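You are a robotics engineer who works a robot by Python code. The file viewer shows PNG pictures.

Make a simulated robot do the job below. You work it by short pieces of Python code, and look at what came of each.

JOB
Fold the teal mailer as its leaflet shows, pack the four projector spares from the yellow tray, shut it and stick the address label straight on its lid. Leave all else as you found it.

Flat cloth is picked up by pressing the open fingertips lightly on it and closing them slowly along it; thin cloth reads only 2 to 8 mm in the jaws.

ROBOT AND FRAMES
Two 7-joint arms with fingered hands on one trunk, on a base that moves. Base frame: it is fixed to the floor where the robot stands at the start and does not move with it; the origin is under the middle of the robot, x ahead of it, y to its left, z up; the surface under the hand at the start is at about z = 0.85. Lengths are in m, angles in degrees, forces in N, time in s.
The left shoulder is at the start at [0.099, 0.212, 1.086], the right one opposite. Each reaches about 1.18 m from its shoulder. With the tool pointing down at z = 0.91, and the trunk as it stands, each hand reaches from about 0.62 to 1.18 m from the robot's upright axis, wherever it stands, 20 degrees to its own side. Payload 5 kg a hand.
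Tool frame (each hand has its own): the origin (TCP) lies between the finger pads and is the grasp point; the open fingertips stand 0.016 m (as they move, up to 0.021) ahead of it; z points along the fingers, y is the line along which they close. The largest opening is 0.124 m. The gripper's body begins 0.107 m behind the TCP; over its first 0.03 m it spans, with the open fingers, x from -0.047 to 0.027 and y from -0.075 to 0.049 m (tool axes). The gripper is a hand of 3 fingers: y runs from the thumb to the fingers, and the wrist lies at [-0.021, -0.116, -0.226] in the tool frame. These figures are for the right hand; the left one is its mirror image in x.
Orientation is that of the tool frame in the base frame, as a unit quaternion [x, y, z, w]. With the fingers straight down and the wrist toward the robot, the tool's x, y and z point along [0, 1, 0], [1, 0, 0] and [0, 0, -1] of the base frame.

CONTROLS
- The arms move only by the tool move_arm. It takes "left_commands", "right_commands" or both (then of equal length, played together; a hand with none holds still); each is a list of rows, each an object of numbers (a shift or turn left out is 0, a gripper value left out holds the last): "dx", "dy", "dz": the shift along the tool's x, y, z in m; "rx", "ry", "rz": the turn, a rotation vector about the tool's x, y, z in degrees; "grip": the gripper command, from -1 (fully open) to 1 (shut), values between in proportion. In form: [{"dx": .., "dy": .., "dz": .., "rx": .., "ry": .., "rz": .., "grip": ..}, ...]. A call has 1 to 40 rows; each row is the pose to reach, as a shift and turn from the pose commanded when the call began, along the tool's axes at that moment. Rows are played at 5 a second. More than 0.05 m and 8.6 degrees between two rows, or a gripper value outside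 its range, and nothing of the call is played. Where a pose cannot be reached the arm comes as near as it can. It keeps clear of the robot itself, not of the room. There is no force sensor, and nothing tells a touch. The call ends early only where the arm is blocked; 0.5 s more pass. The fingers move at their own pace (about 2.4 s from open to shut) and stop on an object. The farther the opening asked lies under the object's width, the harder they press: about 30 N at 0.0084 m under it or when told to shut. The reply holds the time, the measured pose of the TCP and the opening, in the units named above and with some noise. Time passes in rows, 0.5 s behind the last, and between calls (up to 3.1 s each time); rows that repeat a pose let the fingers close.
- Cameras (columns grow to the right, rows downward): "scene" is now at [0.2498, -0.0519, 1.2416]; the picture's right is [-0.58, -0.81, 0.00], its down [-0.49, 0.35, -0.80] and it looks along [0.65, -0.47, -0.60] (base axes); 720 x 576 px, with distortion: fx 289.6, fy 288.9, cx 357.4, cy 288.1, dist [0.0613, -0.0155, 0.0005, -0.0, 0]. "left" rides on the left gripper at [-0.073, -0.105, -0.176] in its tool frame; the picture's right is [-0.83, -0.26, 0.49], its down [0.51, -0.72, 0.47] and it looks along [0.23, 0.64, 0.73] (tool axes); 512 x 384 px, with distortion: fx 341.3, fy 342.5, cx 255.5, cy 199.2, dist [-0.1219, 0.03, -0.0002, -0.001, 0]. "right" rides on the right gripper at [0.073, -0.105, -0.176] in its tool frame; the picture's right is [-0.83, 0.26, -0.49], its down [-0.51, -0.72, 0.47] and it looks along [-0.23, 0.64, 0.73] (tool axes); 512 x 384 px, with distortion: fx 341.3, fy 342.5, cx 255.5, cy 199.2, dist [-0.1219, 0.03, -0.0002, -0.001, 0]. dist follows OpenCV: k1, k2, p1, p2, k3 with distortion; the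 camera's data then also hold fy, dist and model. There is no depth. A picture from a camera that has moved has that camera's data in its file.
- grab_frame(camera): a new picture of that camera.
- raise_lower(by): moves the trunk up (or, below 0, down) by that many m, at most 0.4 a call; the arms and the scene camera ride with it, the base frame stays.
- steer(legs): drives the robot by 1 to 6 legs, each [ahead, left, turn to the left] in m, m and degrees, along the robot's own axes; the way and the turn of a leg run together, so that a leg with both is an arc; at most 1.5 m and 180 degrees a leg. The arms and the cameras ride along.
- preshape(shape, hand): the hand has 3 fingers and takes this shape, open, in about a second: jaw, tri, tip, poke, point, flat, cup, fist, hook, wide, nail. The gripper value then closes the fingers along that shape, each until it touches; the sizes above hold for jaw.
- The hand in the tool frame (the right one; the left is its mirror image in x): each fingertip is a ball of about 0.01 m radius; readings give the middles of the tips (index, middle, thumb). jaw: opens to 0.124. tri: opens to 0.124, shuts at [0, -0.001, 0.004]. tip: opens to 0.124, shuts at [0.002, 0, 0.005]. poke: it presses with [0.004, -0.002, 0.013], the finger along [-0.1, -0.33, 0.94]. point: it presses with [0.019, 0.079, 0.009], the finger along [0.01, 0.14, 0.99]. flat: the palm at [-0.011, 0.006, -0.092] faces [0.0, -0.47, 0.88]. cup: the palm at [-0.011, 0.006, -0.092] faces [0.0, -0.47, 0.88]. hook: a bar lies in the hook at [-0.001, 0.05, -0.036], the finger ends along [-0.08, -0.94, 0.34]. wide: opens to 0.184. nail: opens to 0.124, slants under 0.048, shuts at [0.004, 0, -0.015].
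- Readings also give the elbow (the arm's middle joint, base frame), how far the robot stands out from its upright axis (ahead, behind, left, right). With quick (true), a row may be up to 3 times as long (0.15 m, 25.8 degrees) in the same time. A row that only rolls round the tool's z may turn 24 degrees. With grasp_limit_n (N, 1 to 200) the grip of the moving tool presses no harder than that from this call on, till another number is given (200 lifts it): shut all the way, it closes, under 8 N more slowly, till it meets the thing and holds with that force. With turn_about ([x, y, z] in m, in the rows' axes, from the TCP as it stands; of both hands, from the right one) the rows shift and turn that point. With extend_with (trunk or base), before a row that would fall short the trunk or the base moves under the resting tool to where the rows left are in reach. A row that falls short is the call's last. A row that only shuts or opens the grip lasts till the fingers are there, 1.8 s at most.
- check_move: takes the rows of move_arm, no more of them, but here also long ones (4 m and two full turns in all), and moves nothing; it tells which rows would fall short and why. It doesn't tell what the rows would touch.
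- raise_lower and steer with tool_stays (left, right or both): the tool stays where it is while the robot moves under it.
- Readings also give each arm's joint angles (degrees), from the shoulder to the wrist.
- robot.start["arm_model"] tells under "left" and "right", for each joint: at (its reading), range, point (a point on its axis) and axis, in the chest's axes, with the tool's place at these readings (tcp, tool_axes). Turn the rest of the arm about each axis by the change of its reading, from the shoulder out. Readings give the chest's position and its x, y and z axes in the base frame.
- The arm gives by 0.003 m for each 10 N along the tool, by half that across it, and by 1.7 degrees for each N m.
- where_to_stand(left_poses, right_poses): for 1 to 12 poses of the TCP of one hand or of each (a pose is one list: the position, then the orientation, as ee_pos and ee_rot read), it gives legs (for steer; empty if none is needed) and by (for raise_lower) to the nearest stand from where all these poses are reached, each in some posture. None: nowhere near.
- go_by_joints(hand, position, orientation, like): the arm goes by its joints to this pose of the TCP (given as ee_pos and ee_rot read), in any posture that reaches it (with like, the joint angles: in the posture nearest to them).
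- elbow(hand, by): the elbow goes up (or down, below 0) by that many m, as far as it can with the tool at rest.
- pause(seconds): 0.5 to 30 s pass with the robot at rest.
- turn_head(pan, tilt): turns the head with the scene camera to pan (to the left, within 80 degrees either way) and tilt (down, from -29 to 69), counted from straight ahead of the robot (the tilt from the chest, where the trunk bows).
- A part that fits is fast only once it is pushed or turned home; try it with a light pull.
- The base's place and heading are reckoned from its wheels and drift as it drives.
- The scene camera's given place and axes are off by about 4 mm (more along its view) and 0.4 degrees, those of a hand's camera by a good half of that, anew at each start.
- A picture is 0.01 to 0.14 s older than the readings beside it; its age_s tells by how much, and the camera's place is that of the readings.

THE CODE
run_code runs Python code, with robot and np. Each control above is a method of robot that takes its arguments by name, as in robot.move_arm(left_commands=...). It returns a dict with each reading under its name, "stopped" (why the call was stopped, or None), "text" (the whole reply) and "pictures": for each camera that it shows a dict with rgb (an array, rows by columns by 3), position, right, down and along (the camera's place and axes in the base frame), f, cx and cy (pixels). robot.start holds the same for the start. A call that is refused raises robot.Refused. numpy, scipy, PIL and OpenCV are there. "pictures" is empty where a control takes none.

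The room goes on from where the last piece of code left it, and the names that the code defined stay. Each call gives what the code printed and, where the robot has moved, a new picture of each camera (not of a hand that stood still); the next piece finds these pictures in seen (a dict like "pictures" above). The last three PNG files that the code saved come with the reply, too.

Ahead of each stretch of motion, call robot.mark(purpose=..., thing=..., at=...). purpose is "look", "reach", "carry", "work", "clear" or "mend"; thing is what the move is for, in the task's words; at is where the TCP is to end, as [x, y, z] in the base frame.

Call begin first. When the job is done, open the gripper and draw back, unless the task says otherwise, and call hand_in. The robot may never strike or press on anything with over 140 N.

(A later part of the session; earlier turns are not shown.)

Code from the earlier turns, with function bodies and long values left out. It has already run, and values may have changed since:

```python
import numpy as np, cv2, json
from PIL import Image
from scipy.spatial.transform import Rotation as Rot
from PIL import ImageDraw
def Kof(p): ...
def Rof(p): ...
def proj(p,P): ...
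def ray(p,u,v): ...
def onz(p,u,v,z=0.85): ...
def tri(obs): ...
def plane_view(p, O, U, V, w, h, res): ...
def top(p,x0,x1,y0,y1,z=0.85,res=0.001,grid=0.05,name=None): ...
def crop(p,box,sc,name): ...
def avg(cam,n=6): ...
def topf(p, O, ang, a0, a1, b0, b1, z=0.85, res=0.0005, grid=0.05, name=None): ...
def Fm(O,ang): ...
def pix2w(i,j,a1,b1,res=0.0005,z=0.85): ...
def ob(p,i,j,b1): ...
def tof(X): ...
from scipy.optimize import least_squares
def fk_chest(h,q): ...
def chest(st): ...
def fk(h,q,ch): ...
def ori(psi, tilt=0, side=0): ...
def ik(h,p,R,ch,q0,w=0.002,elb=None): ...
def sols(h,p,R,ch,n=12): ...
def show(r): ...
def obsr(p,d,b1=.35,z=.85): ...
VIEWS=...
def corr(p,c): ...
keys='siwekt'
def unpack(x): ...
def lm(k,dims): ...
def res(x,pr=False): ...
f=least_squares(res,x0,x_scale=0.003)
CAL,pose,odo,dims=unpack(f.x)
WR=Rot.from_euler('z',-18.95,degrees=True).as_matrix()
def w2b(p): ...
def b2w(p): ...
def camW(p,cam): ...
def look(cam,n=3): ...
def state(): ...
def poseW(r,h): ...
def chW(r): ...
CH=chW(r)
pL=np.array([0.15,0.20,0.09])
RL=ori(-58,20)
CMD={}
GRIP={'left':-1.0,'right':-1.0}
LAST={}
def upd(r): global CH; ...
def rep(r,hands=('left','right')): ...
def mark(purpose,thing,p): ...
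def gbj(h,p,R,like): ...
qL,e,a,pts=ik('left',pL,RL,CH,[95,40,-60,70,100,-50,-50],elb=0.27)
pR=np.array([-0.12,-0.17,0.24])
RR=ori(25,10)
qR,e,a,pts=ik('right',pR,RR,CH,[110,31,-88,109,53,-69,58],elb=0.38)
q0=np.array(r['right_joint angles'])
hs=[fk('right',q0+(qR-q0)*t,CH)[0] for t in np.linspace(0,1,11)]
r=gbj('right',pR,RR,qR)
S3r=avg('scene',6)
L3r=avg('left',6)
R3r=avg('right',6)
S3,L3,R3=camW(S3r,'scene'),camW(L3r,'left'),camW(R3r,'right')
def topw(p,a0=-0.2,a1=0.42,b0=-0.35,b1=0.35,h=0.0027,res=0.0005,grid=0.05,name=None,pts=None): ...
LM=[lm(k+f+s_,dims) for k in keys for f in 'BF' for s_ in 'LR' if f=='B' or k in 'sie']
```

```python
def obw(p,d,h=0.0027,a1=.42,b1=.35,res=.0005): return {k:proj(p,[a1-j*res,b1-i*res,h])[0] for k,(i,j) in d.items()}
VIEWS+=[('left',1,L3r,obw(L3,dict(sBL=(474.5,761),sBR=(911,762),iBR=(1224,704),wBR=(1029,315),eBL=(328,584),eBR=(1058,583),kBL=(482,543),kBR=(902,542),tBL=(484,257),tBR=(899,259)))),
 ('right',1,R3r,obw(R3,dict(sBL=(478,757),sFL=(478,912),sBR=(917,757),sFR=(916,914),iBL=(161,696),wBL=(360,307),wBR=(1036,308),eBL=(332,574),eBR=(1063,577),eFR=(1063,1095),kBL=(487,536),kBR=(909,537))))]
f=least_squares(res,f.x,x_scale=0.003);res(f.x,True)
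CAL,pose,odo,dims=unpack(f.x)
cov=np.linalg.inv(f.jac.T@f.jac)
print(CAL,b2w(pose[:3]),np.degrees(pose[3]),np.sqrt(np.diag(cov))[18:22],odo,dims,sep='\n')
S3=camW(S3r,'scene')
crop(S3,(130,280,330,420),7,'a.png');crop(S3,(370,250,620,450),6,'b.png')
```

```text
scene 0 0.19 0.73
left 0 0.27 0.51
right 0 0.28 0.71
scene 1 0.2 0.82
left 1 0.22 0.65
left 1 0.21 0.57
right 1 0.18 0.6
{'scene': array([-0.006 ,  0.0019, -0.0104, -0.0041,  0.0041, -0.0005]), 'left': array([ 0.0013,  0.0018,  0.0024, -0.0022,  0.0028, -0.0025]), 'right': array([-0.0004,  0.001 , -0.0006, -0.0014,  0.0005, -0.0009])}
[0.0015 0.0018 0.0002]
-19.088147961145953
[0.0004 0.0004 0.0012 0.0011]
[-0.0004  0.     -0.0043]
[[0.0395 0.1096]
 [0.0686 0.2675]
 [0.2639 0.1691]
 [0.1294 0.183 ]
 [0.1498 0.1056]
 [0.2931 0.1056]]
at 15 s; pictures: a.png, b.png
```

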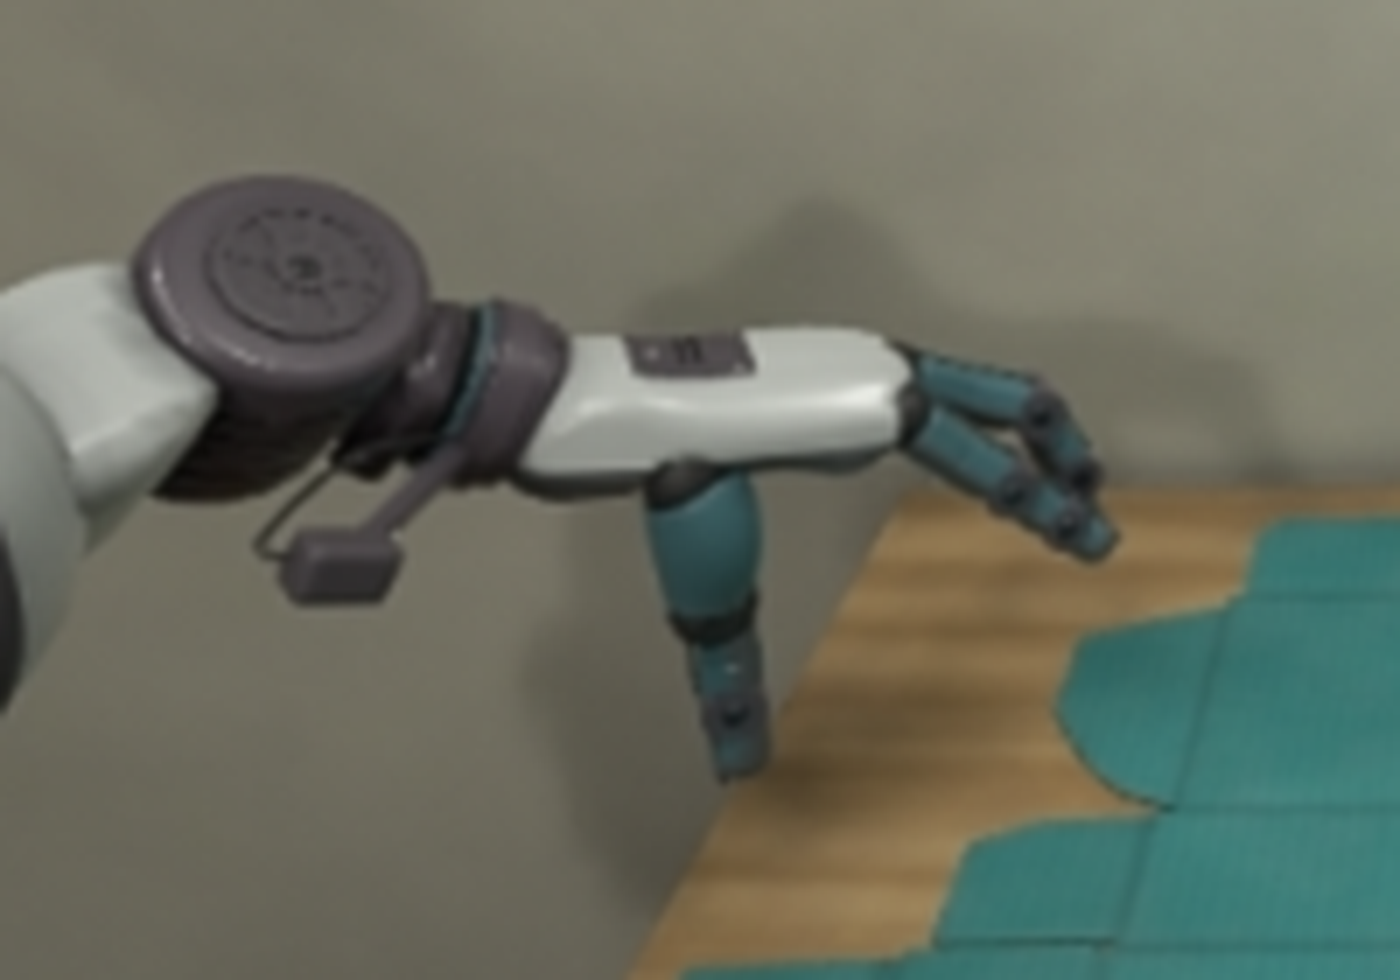

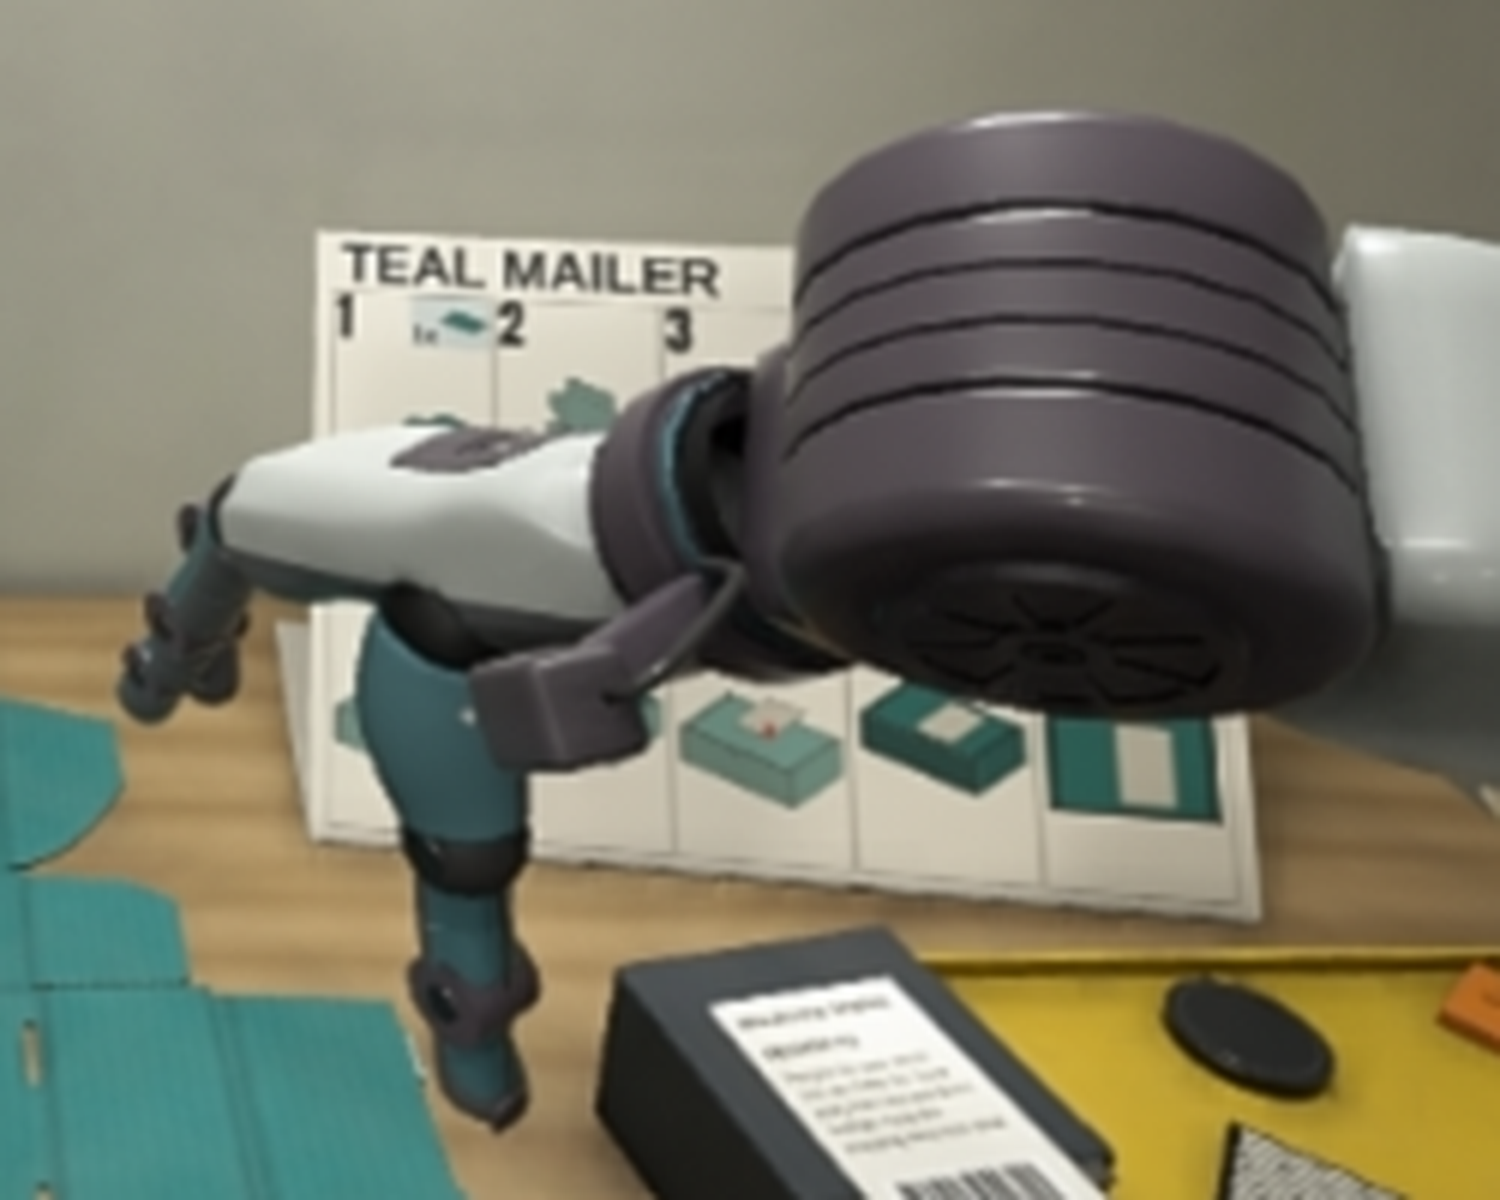

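```python
def gw(w): return float(np.clip(1-w/0.062,-1,1))
def WP(p=None,R=None,g=None,v=0.035,n=None,w=7.5): return dict(p=p,R=R,g=g,v=v,n=n,w=w)
def dense(h,wps):
    p0,R0=CMD[h];g0=GRIP[h];out=[]
    for wp in wps:
        p1=p0 if wp['p'] is None else np.array(wp['p'],float);R1=R0 if wp['R'] is None else wp['R'];g1=g0 if wp['g'] is None else wp['g']
        rv=Rot.from_matrix(R1@R0.T).as_rotvec()
        n=max(1,int(np.ceil(np.linalg.norm(p1-p0)/wp['v']-1e-6)),int(np.ceil(np.degrees(np.linalg.norm(rv))/wp['w']-1e-6)),wp['n'] or 0)
        for k in range(1,n+1):
            t=k/n;out.append((p0+(p1-p0)*t,Rot.from_rotvec(rv*t).as_matrix()@R0,g0+(g1-g0)*t))
        p0,R0,g0=p1,R1,g1
    return out
def rows_of(h,D):
    p0,R0=CMD[h];rows=[]
    for p,R,g in D:
        d=R0.T@(p-p0);rv=np.degrees(Rot.from_matrix(R0.T@R).as_rotvec())
        rows.append(dict(dx=float(d[0]),dy=float(d[1]),dz=float(d[2]),rx=float(rv[0]),ry=float(rv[1]),rz=float(rv[2]),grip=float(g)))
    return rows
def prep(L,R):
    D={}
    if L: D['left']=dense('left',L)
    if R: D['right']=dense('right',R)
    n=max(len(d) for d in D.values())
    for h in D: D[h]=D[h]+[D[h][-1]]*(n-len(D[h]))
    return D,n
def chk(L=None,R=None):
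    D,n=prep(L,R);idx=sorted(set(np.linspace(0,n-1,min(n,40)).round().astype(int)))
    r=robot.check_move(**{h+'_commands':rows_of(h,[D[h][i] for i in idx]) for h in D});print(n,'rows:',r['text'])
def sim(L=None,R=None,every=3):
    D,n=prep(L,R)
    for h in D:
        q=np.array(LAST[h+'_joint angles'],float)
        for i,(p,Rm,g) in enumerate(D[h]):
            q,e,a,pts=ik(h,p,Rm,CH,q,w=0.02)
            if i%every==0 or i==n-1 or e>0.002: print(h,i,p.round(3),q.round(0),'e',round(e*1000,1),round(a,1),'elb',pts[3].round(2),'wr',pts[5].round(2))
def mv(L=None,R=None,quiet=False,**kw):
    D,n=prep(L,R);k=int(np.ceil(n/40));cuts=np.linspace(0,n,k+1).round().astype(int)
    for i0,i1 in zip(cuts[:-1],cuts[1:]):
        r=robot.move_arm(**{h+'_commands':rows_of(h,D[h][i0:i1]) for h in D},**kw)
        for h in D: CMD[h]=D[h][i1-1][:2];GRIP[h]=D[h][i1-1][2]
        if r['stopped']:
            print('STOPPED',r['text']);break
    if quiet: upd(r)
    else: rep(r)
    return r
def tips(r,h):
    p,R=poseW(r,h);return p+np.array(r[h+'_fingertips'])@R.T
mark('reach','lid wing of the mailer',CMD['left'][0])
r=robot.preshape(shape='nail',hand='left');rep(r);print(r['left_fingertips'])
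mark('reach','mailer base',[-0.02,0.0,0.03])
Rh=ori(20)
r=mv(L=[WP(g=gw(0.04),n=6)],R=[WP([-0.02,0.0,0.035],Rh,gw(0.07),v=0.04)])
print(r['left_fingertips'],r['right_fingertips'])
```

```text
t 15.5 stopped None
  left [0.15   0.199  0.0904] err mm [ 0.  -1.   0.4] deg [ 0.2  0.  -0.1] w 0.116 q [98, 50, -72, 72, 121, -47, -56] elb [-0.36  0.49  0.28]
  right [-0.1206 -0.1699  0.2397] err mm [-0.6  0.1 -0.3] deg [ 0.1 -0.  -0. ] w 0.1238 q [113, 58, -76, 133, 58, -69, 54] elb [-0.4  -0.67  0.37]
[[-0.0015, 0.0707, 0.003], [0.0136, -0.0034, -0.0505], [-0.0002, -0.0714, 0.0013]]
t 18.1 stopped None
  left [0.1501 0.1997 0.09  ] err mm [ 0.1 -0.3 -0. ] deg [ 0.2  0.  -0.1] w 0.0407 q [99, 50, -72, 72, 121, -47, -56] elb [-0.36  0.49  0.28]
  right [-0.0209 -0.0023  0.0349] err mm [-0.9 -2.3 -0.1] deg [-0.1  0.3  0. ] w 0.075 q [104, 30, -87, 107, 45, -70, 62] elb [-0.26 -0.48  0.27]
[[-0.0028, 0.0295, -0.0133], [0.013, -0.003, -0.0577], [-0.0027, -0.0317, -0.0156]] [[0.0078, 0.0461, 0.0053], [-0.0152, 0.0459, 0.0052], [0.0002, -0.0475, 0.0033]]
at 18 s; pictures: scene, right, left
```

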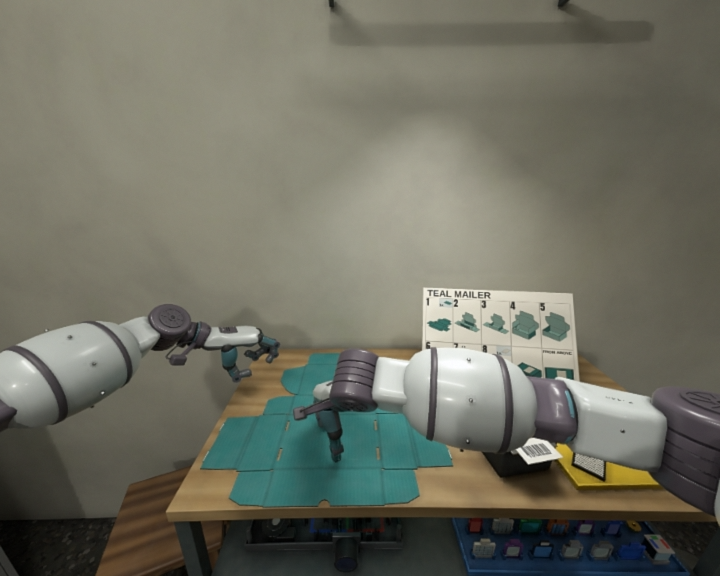

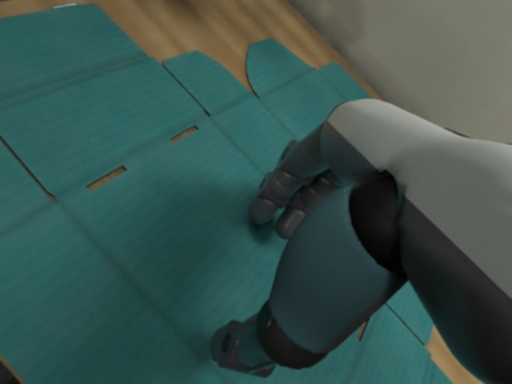

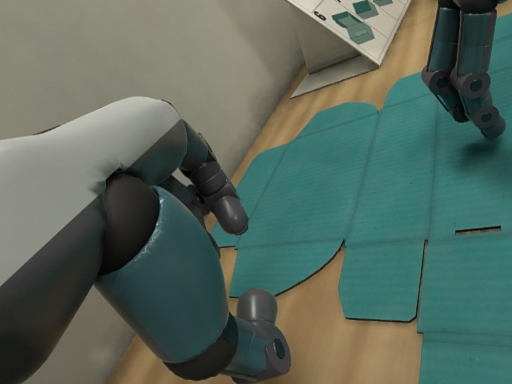

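```python
S4=look('scene',6);L4=look('left',4);R4=look('right',4)
def tool_view(p,h,x=0.0,y0=-0.13,y1=0.11,z0=-0.2,z1=0.04,res=0.00025,name=None,tp=None):
    P,R=CMD[h];w=int((y1-y0)/res);hh=int((z1-z0)/res)
    im=Image.fromarray(plane_view(p,P+R@[x,y0,z0],R[:,1],R[:,2],w,hh,res));d=ImageDraw.Draw(im,'RGBA')
    for y in np.arange(np.ceil(y0/.02)*.02,y1,.02): d.line([((y-y0)/res,0),((y-y0)/res,hh)],fill=(255,255,255,50));d.text(((y-y0)/res+2,2),f'{y:.2f}',fill=(255,0,0))
    for z in np.arange(np.ceil(z0/.02)*.02,z1,.02): d.line([(0,(z-z0)/res),(w,(z-z0)/res)],fill=(255,255,255,50));d.text((2,(z-z0)/res),f'{z:.2f}',fill=(255,0,0))
    for t in LAST[h+'_fingertips']:
        i,j=(t[1]-y0)/res,(t[2]-z0)/res;rr=0.01/res;d.ellipse([i-rr,j-rr,i+rr,j+rr],outline=(255,255,0))
    im.save(name)
tool_view(S4,'left',x=-0.003,name='a.png')
im=crop(L4,(170,130,330,384),5,'b.png');d=ImageDraw.Draw(im)
for t in tips(LAST,'left'):
    u,v=proj(L4,t)[0];d.ellipse([(u+.5-170)*5-4,(v+.5-130)*5-4,(u+.5-170)*5+4,(v+.5-130)*5+4],outline=(255,255,0))
im.save('b.png')
im=crop(L4,(400,0,512,150),8,'c.png');d=ImageDraw.Draw(im)
for t in tips(LAST,'right'):
    u,v=proj(L4,t)[0];d.ellipse([(u+.5-400)*8-4,(v+.5)*8-4,(u+.5-400)*8+4,(v+.5)*8+4],outline=(255,255,0))
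im.save('c.png')
```

```text
at 18 s; pictures: a.png, b.png, c.png
```

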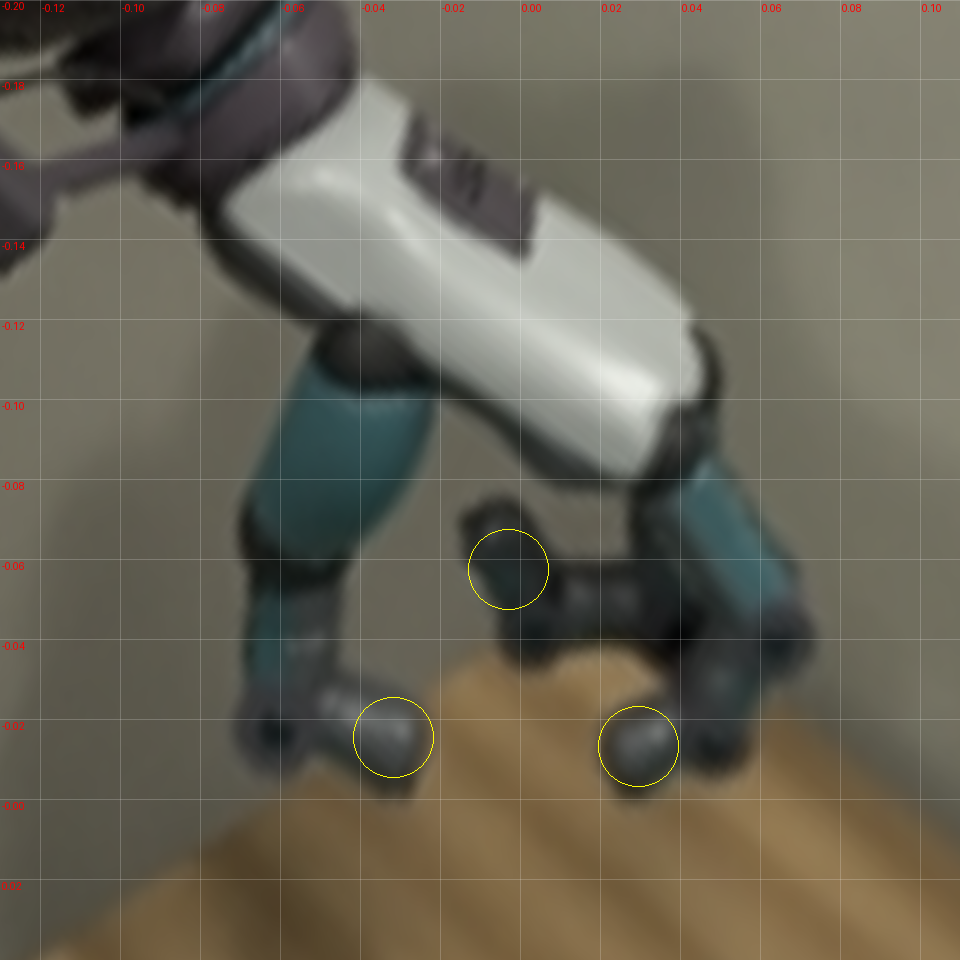

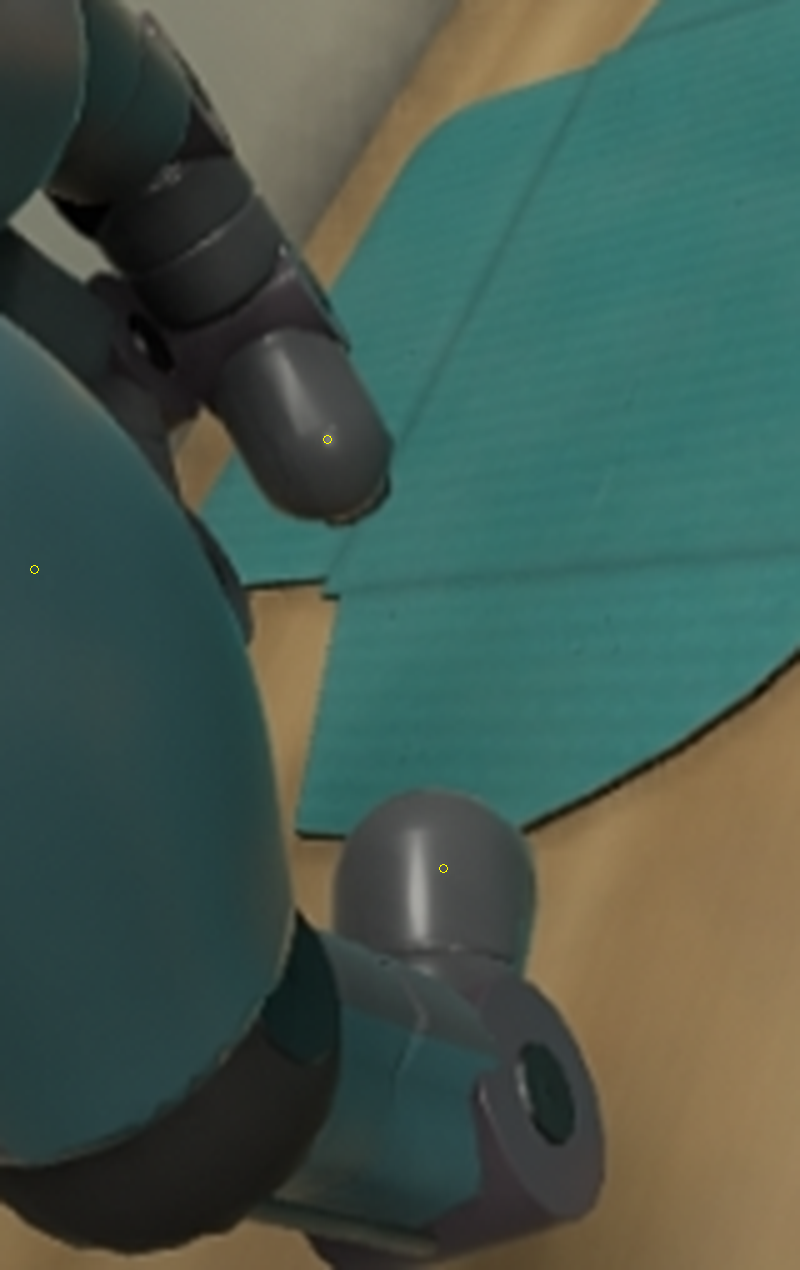

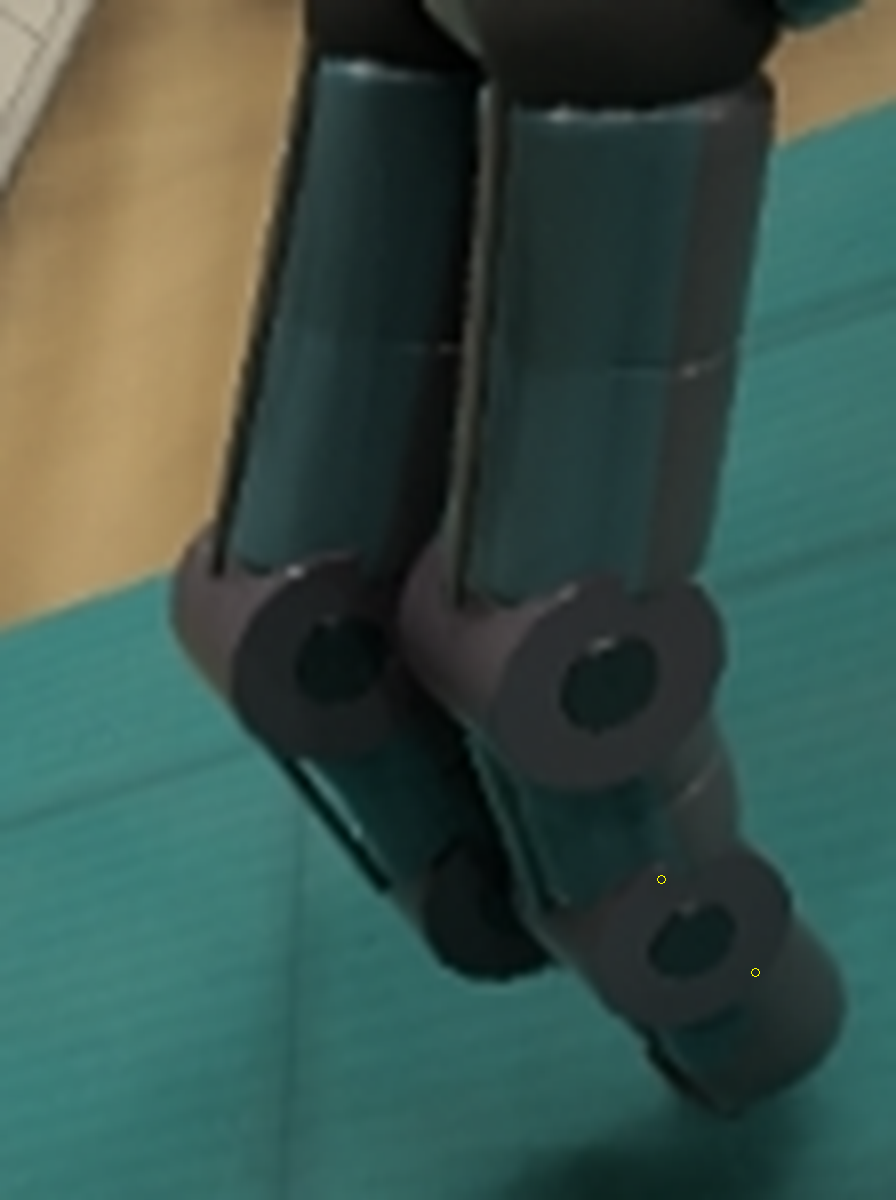

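```python
R3=camW(R3r,'right');L3=camW(L3r,'left');S3=camW(S3r,'scene')
topw(S3,a0=-0.22,a1=0.42,b0=0.1,b1=0.35,h=-0.002,name='a.png',grid=0.01)
topw(R3,a0=-0.22,a1=0.42,b0=0.1,b1=0.35,h=-0.002,name='b.png',grid=0.01)
def yz(y,z):
    z=np.array(z,float);z/=np.linalg.norm(z);y=np.array(y,float);y=y-z*(y@z);y/=np.linalg.norm(y)
    return np.array([np.cross(y,z),y,z]).T
def lidpose(phi,B,rho=0.125,b=0.125,gam=30,phih=None,tip=(0.004,0.04,0.005),off=0.0115):
    f=np.radians(phi);rr=np.array([np.cos(f),0,np.sin(f)]);n=np.array([-np.sin(f),0,np.cos(f)])
    c=np.array([B[0]+0.075,B[1]+b,-0.001])+rho*rr-off*n
    f=np.radians(phi if phih is None else phih);rr=np.array([np.cos(f),0,np.sin(f)]);n=np.array([-np.sin(f),0,np.cos(f)])
    g=np.radians(gam);R=yz(-n,np.cos(g)*np.array([0,-1,0])+np.sin(g)*rr)
    return c-R@np.array(tip),R
B=np.array([-0.04,0.18])
for phi,gam in((0,30),(50,10),(115,-20)):
    p,R=lidpose(phi,B,gam=gam,phih=min(phi,95));print(phi,p)
    for q,e,m in sols('left',p,R,CH,24):
        if q[1]<90: print(q.round(0),e.round(2),round(m))
```

```text
0 [0.161  0.3113 0.0275]
[ 127.   10.  147.   63.   95.   78. -135.] [-0.21  0.25  0.43] 0
[ 125.    7.  140.   63.  102.   82. -134.] [-0.2   0.23  0.41] 7
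[ 124.   49. -139.   63.    9.   44. -106.] [-0.34  0.49  0.39] 8
[101.  56. -92.  63. 146. -48.  97.] [-0.39  0.52  0.29] 18
[ 97.  55. -86.  63. 141. -49.  99.] [-0.39  0.52  0.28] 23
[ 87.  54. -68.  63. -52.  54. -75.] [-0.4   0.52  0.23] 61
[  97.   -5.   86.   63.  156.  107. -114.] [-0.23  0.14  0.21] 8
[ 83.  53. -59.  63. -59.  57. -73.] [-0.41  0.51  0.21] 58
[ 81.  52. -56.  63. -61.  58. -72.] [-0.41  0.51  0.21] 57
[  94.   -5.   81.   63.  -17. -109.   69.] [-0.23  0.14  0.19] 6
[ 75.  49. -43.  63. 109. -62. 111.] [-0.41  0.49  0.17] 53
[  91.   -4.   74.   63.  -10. -110.   73.] [-0.25  0.15  0.17] 5
[ 73.  47. -37.  63. 105. -65. 111.] [-0.41  0.48  0.16] 50
[ 70.  44. -30.  63.  99. -68. 112.] [-0.41  0.47  0.14] 47
[ 66.  32.  -4.  63.  78. -82. 112.] [-0.4   0.4   0.08] 33
[ 66.  27.   5.  63.  69. -88. 110.] [-0.39  0.37  0.06] 27
[ 66.  26.   6.  63.  68. -89. 110.] [-0.38  0.36  0.06] 26
[  70.   13.   28.   63.   45. -101.  102.] [-0.34  0.27  0.06] 14
[  67.   19.   18.   63. -125.   96.  -74.] [-0.36  0.31  0.05] 19
50 [0.0955 0.3106 0.1154]
[131.  13. 147.  73. 108.  93. 166.] [-0.22  0.27  0.45] 0
[ 125.   59. -134.   73. -152.  -46.    5.] [-0.4   0.54  0.39] 12
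[ 119.   61. -123.   73. -161.  -44.   11.] [-0.42  0.55  0.36] 3
[ 116.   62. -119.   73. -164.  -44.   13.] [-0.42  0.56  0.36] 0
[ 116.   62. -119.   73. -164.  -44.   13.] [-0.42  0.56  0.36] 0
[ 116.   62. -119.   73. -164.  -44.   13.] [-0.42  0.56  0.36] 0
[  93.   64.  -82.   73.  -12.   43. -150.] [-0.45  0.56  0.28] 22
[ 87.  63. -73.  73. 162. -44.  34.] [-0.46  0.56  0.26] 2
[  62.   52.  -28.   73.  -55.   55. -127.] [-0.47  0.52  0.14] 45
[ 61.  50. -24.  73. 122. -57.  54.] [-0.47  0.51  0.13] 42
[ 61.  50. -22.  73. 121. -58.  55.] [-0.47  0.51  0.13] 43
[  60.   49.  -20.   73.  -62.   59. -124.] [-0.47  0.5   0.12] 48
[  58.   45.  -14.   73.  -68.   62. -122.] [-0.47  0.48  0.1 ] 50
[  58.   44.  -12.   73.  -69.   63. -122.] [-0.47  0.48  0.1 ] 50
[  58.   42.   -9.   73.  -72.   65. -121.] [-0.47  0.47  0.09] 50
[ 57.  41.  -6.  73. 105. -67.  59.] [-0.46  0.46  0.08] 48
115 [-0.0477  0.3083  0.1191]
[142.  16. 147.  96. 104.  96.  97.] [-0.25  0.3   0.54] 0
[142.  16. 147.  96. 104.  96.  97.] [-0.25  0.3   0.54] 0
[130.   2. 131.  96. 123. 114. 105.] [-0.21  0.2   0.46] 1
[ 104.   80. -101.   96.    8.   33.  140.] [-0.56  0.62  0.35] 32
[ 70.  79. -61.  96.  -7.  33. 152.] [-0.58  0.61  0.3 ] 20
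[ 59.  78. -48.  96. -14.  33. 157.] [-0.59  0.61  0.28] 15
[ 51.  76. -37.  96. -21.  34. 162.] [-0.59  0.61  0.26] 10
[  35.   56.   -1.   96.  -59.   49. -172.] [-0.61  0.55  0.12] 0
[  35.   56.   -1.   96.  -59.   49. -172.] [-0.61  0.55  0.12] 0
[  35.   56.   -1.   96.  -59.   49. -172.] [-0.61  0.55  0.12] 0
[  36.   43.   10.   96.  -74.   61. -166.] [-0.59  0.48  0.04] 6
[  36.   43.   10.   96.  -75.   62. -165.] [-0.59  0.48  0.04] 7
[  44.   23.   27.   96.  -94.   84. -163.] [-0.52  0.35 -0.03] 9
[ 44.  23.  27.  96.  85. -85.  17.] [-0.52  0.35 -0.03] 30
at 18 s; pictures: a.png, b.png
```

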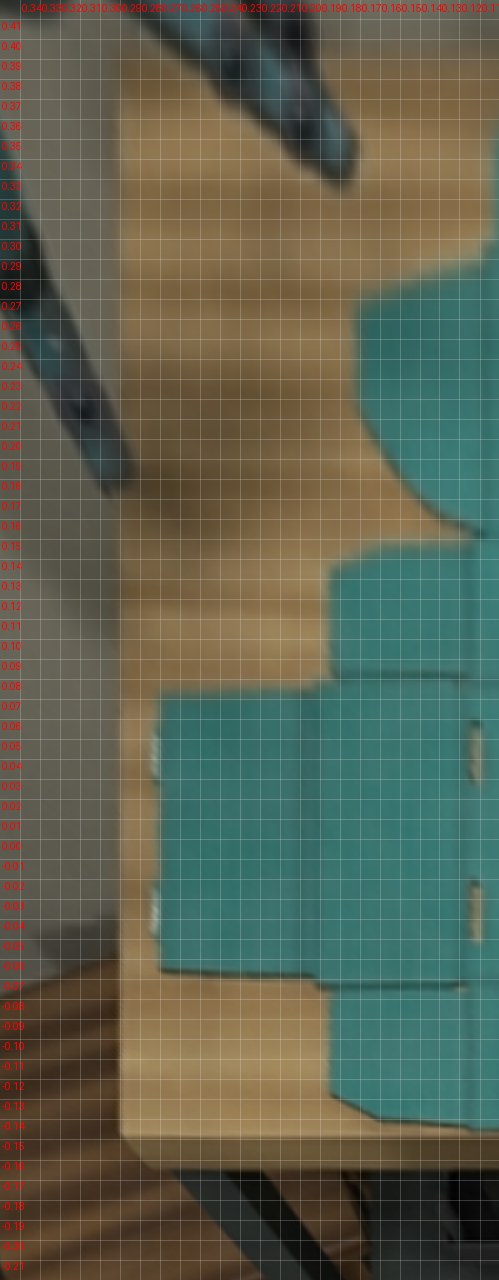

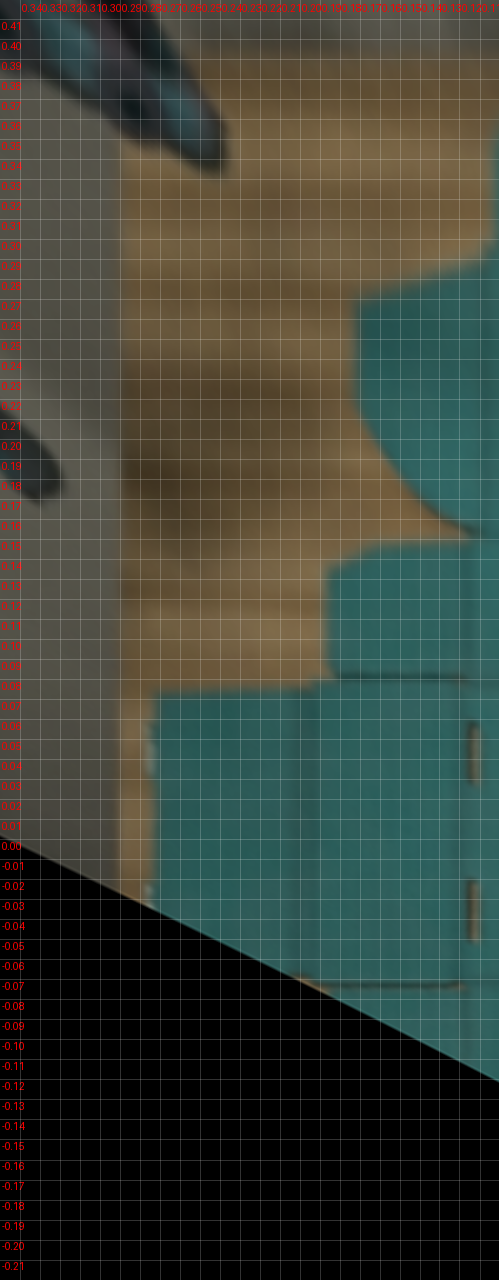

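```python
TR=np.array(LAST['right_fingertips'])
for th in(0,2,3,4):
    R=ori(80,-th,-25);print(th,(TR@R.T)[:,2])
Rhold=ori(80,-3,-25)
p0,Rp=lidpose(0,B,gam=30,b=0.13)
Lw=[WP([0.13,0.40,0.09],Rot.from_rotvec(Rot.from_matrix(Rp@CMD['left'][1].T).as_rotvec()*0.7).as_matrix()@CMD['left'][1],gw(0.07),w=8.4),WP(p0+[-0.02,0.075,-0.012],Rp,w=8.4)]
Rw=[WP([-0.003,0.01,0.024],Rhold,w=6)]
sim(Lw,Rw);chk(Lw,Rw)
```

```text
0 [-0.0081  0.0017 -0.0031]
2 [-0.0096  0.0003 -0.0016]
3 [-0.0103 -0.0005 -0.0008]
4 [-0.011  -0.0012 -0.0001]
left 0 [0.149 0.213 0.09 ] [ 99.  50. -73.  70. 123. -48. -49.] e 0.0 0.0 elb [-0.36  0.5   0.28] wr [0.07 0.39 0.26]
left 3 [0.145 0.253 0.09 ] [100.  52. -75.  65. 128. -50. -31.] e 0.0 0.0 elb [-0.36  0.5   0.29] wr [0.07 0.44 0.25]
left 6 [0.141 0.293 0.09 ] [100.  53. -77.  61. 132. -53. -12.] e 0.0 0.0 elb [-0.37  0.51  0.29] wr [0.07 0.49 0.24]
left 9 [0.137 0.333 0.09 ] [101.  54. -80.  57. 137. -56.   7.] e 0.0 0.0 elb [-0.38  0.52  0.29] wr [0.06 0.54 0.22]
left 12 [0.133 0.373 0.09 ] [101.  56. -83.  54. 141. -58.  28.] e 0.0 0.0 elb [-0.39  0.53  0.3 ] wr [0.04 0.58 0.21]
left 15 [0.132 0.399 0.079] [101.  58. -87.  53. 144. -59.  48.] e 0.0 0.0 elb [-0.4   0.53  0.3 ] wr [0.03 0.6  0.19]
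left 18 [0.136 0.395 0.047] [100.  58. -90.  55. 148. -57.  69.] e 0.0 0.0 elb [-0.4   0.53  0.29] wr [0.02 0.59 0.16]
left 21 [0.141 0.391 0.016] [100.  58. -94.  56. 151. -55.  89.] e 0.0 0.0 elb [-0.4   0.53  0.29] wr [0.01 0.58 0.13]
right 0 [-0.018  0.001  0.034] [104.  30. -88. 106.  45. -67.  57.] e 0.0 0.0 elb [-0.26 -0.48  0.28] wr [-0.12 -0.06  0.26]
right 3 [-0.014  0.004  0.031] [107.  30. -92. 106.  46. -60.  42.] e 0.0 0.0 elb [-0.26 -0.49  0.29] wr [-0.12 -0.07  0.25]
right 6 [-0.009  0.006  0.028] [109.  30. -95. 105.  49. -52.  25.] e 0.0 0.0 elb [-0.25 -0.49  0.31] wr [-0.11 -0.07  0.25]
right 9 [-0.005  0.009  0.025] [112.  30. -99. 104.  55. -45.   6.] e 0.0 0.0 elb [-0.25 -0.49  0.33] wr [-0.1  -0.08  0.24]
right 12 [-0.003  0.01   0.024] [ 113.   30. -101.  103.   57.  -43.   -0.] e 0.0 0.0 elb [-0.25 -0.48  0.34] wr [-0.1  -0.08  0.24]
right 15 [-0.003  0.01   0.024] [ 113.   30. -101.  103.   57.  -43.   -0.] e 0.0 0.0 elb [-0.25 -0.48  0.34] wr [-0.1  -0.08  0.24]
right 18 [-0.003  0.01   0.024] [ 113.   30. -101.  103.   57.  -43.   -0.] e 0.0 0.0 elb [-0.25 -0.48  0.34] wr [-0.1  -0.08  0.24]
right 21 [-0.003  0.01   0.024] [ 113.   30. -101.  103.   57.  -43.   -0.] e 0.0 0.0 elb [-0.25 -0.48  0.34] wr [-0.1  -0.08  0.24]
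22 rows: every row is in reach
left fingertips at the last pose, as now bent (base frame): [[0.992, 0.153, 0.835], [0.968, 0.192, 0.869], [0.991, 0.155, 0.896]]
right fingertips at the last pose, as now bent (base frame): [[0.75, -0.133, 0.864], [0.768, -0.143, 0.874], [0.709, -0.218, 0.873]]
at 18 s; pictures: scene
```

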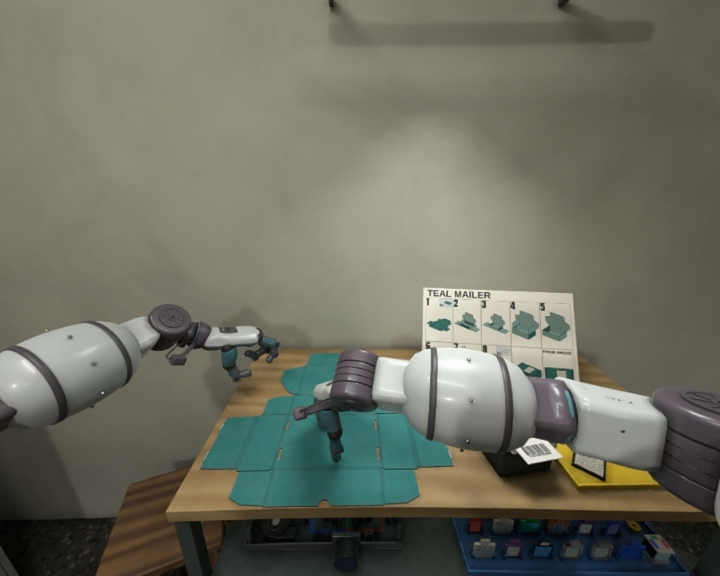

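```python
Rhold=ori(80,3,-25)
mark('reach','lid of the mailer',p0+[-0.02,0.075,-0.012])
r=robot.preshape(shape='jaw',hand='left');upd(r);GRIP['left']=-1.0
Rw=[WP([-0.003,0.01,0.028],Rhold,gw(0.075),n=16)]
r=mv(Lw,Rw)
print(tips(r,'left'),tips(r,'right'),r['left_fingertips'],r['right_fingertips'])
```

```text
t 24.5 stopped None
  left [0.1399 0.391  0.0164] err mm [-1.1 -0.3  0.9] deg [ 0.2 -0.2 -0.1] w 0.0696 q [94, 57, -82, 56, 142, -57, 93] elb [-0.41  0.53  0.27]
  right [-0.0026  0.0103  0.0277] err mm [ 0.4  0.3 -0.3] deg [0.  0.  0.1] w 0.0756 q [114, 32, -102, 104, 58, -35, -2] elb [-0.26 -0.5   0.34]
[[ 0.1505  0.392  -0.0273]
 [ 0.1288  0.379  -0.0285]
 [ 0.1426  0.3877  0.0628]] [[-0.0007  0.0566  0.0217]
 [ 0.0199  0.0548  0.0315]
 [-0.0076 -0.0372  0.0216]] [[-0.0095, 0.0437, 0.0045], [0.0158, 0.0448, 0.005], [-0.0009, -0.0464, 0.0041]] [[0.0081, 0.0457, 0.0053], [-0.0147, 0.0475, 0.0052], [-0.0004, -0.048, 0.0044]]
at 24 s; pictures: scene, right, left
```

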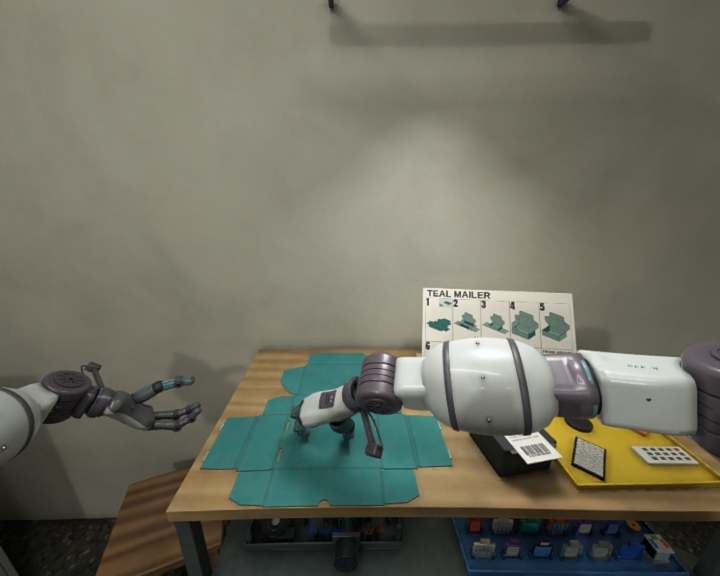

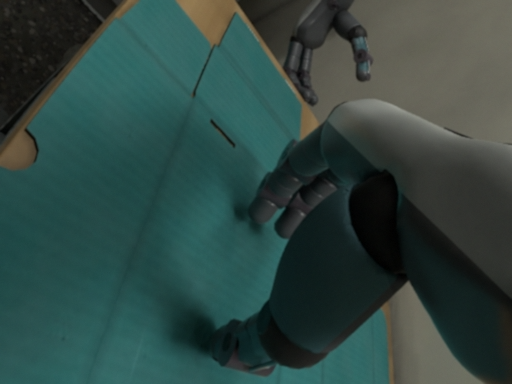

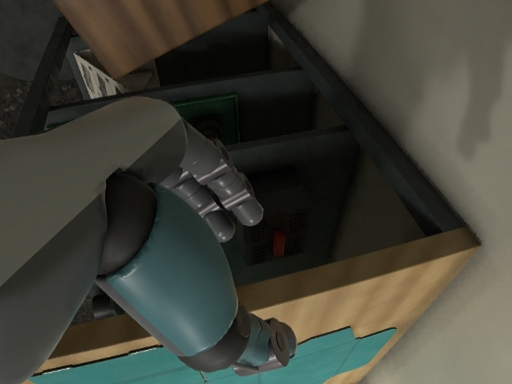

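```python
mark('reach','mailer base',[-0.003,0.01,0.016])
r=mv(R=[WP([-0.003,0.01,0.0155],n=3)])
print(tips(r,'right'),r['right_fingertips'])
```

```text
t 25.6 stopped None
  left [0.1399 0.3917 0.0152] err mm [-1.1  0.3 -0.3] deg [ 0.2 -0.3 -0. ] w 0.0696 q [94, 57, -82, 56, 142, -57, 93] elb [-0.41  0.53  0.26]
  right [-0.0048  0.0103  0.02  ] err mm [-1.8  0.3  4.5] deg [-0.3 -0.2 -0. ] w 0.0748 q [113, 32, -102, 104, 57, -35, -1] elb [-0.26 -0.5   0.33]
[[-0.002   0.0585  0.0145]
 [ 0.0177  0.0548  0.0236]
 [-0.0087 -0.037   0.0158]] [[0.0074, 0.0478, 0.0049], [-0.0147, 0.0475, 0.0052], [-0.0021, -0.0475, 0.0034]]
at 26 s; pictures: scene, right, left
```

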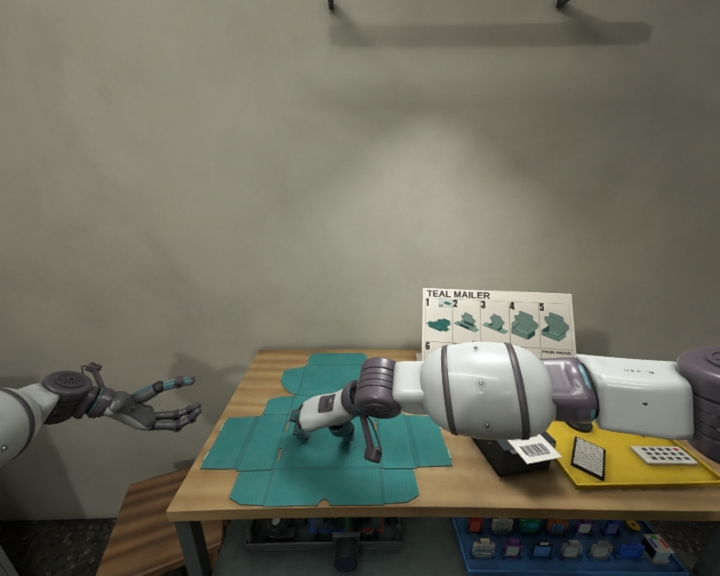

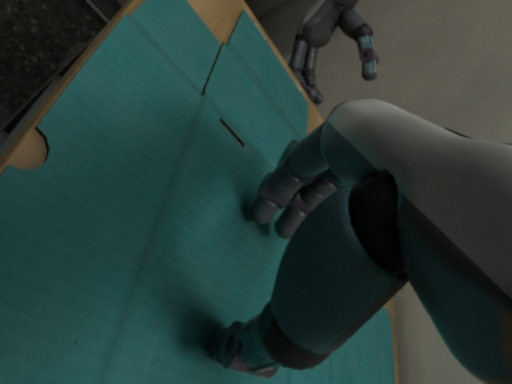

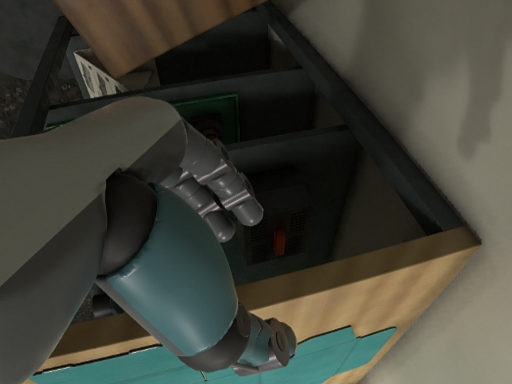

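```python
mark('work','slide the blank over the table edge',[-0.043,0.19,0.0185])
r=mv(R=[WP([-0.005,0.018,0.0185],n=1),WP([-0.014,0.06,0.0185],v=0.016)])
print(tips(r,'right'))
S=look('scene');topw(S,b0=-0.3,b1=0.5,name='a.png',res=0.0007)
```

```text
t 26.9 stopped None
  left [0.1404 0.3916 0.0149] err mm [-0.5  0.3 -0.6] deg [ 0.  -0.1  0.1] w 0.0696 q [94, 57, -82, 56, 142, -57, 93] elb [-0.41  0.53  0.26]
  right [-0.0127  0.0583  0.0217] err mm [ 1.3 -1.7  3.2] deg [-0.6 -0.1  0.2] w 0.0762 q [112, 27, -101, 103, 54, -38, 3] elb [-0.24 -0.46  0.33]
[[-0.0117  0.1054  0.0147]
 [ 0.0097  0.1029  0.025 ]
 [-0.0196  0.0091  0.0157]]
at 27 s; pictures: scene, right, left, a.png
```

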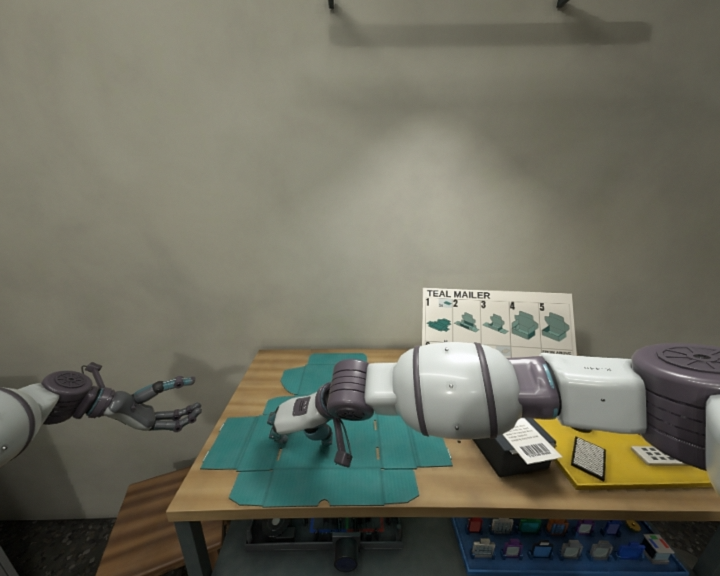

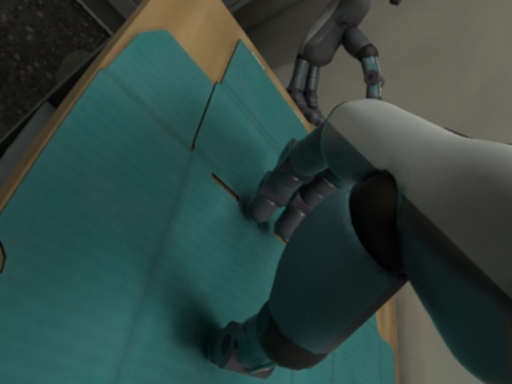

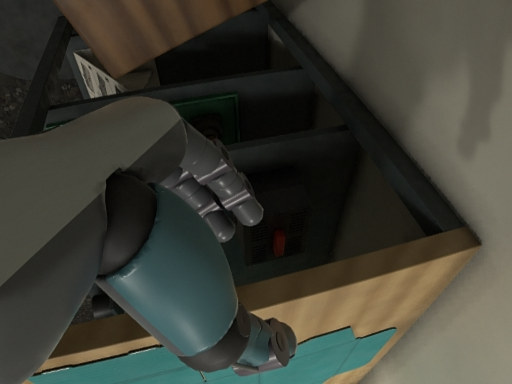

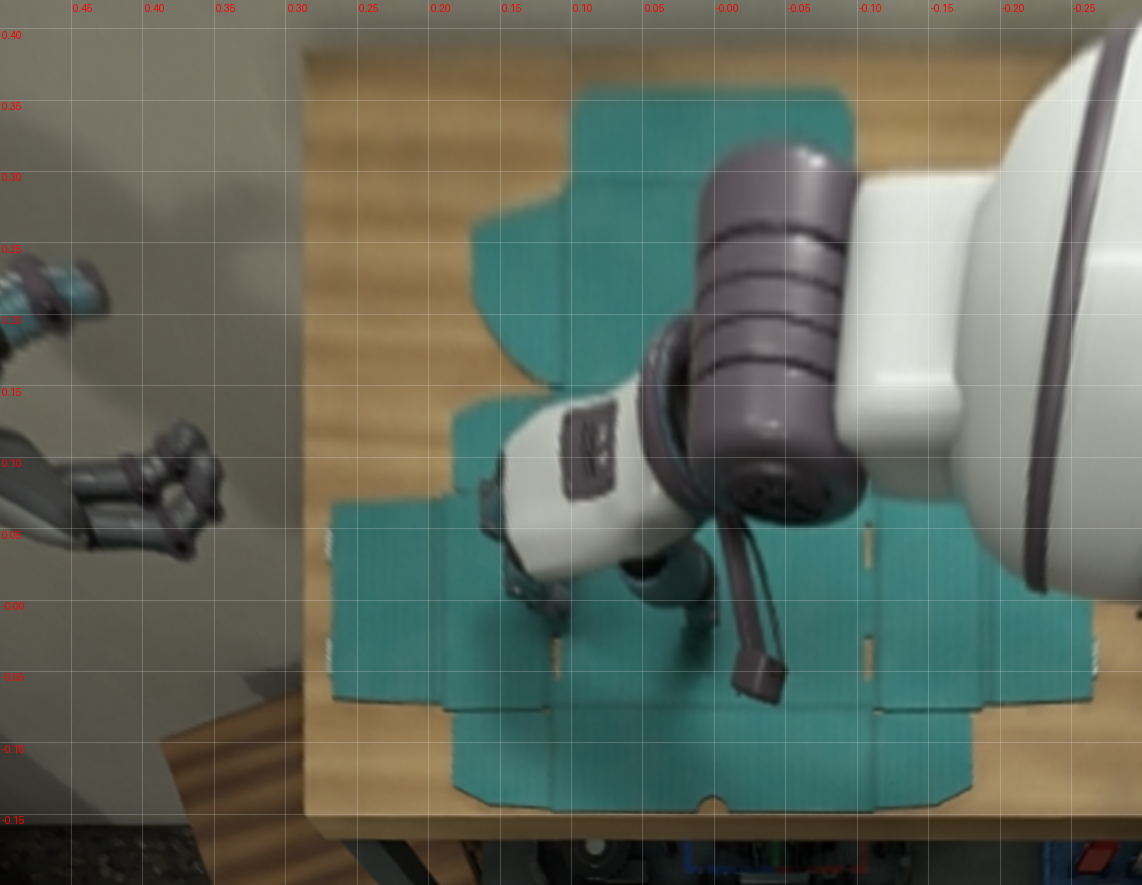

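```python
mark('mend','press on the mailer base with the pads',[-0.055,-0.07,0.035])
Rflat=ori(55,0,0)
r=mv(R=[WP([-0.02,0.045,0.04],n=1,g=-0.5),WP([-0.055,-0.07,0.04],Rflat,-1,v=0.035)])
r=robot.preshape(shape='flat',hand='right');rep(r);GRIP['right']=-1.0
print(tips(r,'right'),r['right_fingertips'])
```

```text
t 28.7 stopped None
  left [0.1403 0.3913 0.0149] err mm [-0.6 -0.  -0.6] deg [-0.   0.  -0.2] w 0.0696 q [93, 57, -82, 56, 143, -57, 92] elb [-0.41  0.53  0.27]
  right [-0.0553 -0.0698  0.0378] err mm [-0.3  0.2 -2.2] deg [ 0.1  0.1 -0.3] w 0.1173 q [112, 42, -97, 109, 71, -45, 18] elb [-0.3  -0.57  0.34]
t 30.1 stopped None
  left [0.1404 0.3911 0.015 ] err mm [-0.6 -0.2 -0.5] deg [ 0.  -0.1 -0.3] w 0.0696 q [93, 57, -82, 56, 143, -57, 92] elb [-0.41  0.53  0.27]
  right [-0.0552 -0.07    0.0379] err mm [-0.2 -0.  -2.1] deg [ 0.   0.1 -0.3] w 0.0 q [112, 42, -97, 109, 71, -45, 18] elb [-0.3  -0.57  0.34]
[[-0.0008  0.0342  0.0635]
 [ 0.0307  0.0257  0.0575]
 [-0.0686  0.016   0.0924]] [[0.0159, 0.1164, -0.0257], [-0.0147, 0.1277, -0.0197], [0.0608, 0.0624, -0.0544]]
at 30 s; pictures: scene, right, left
```

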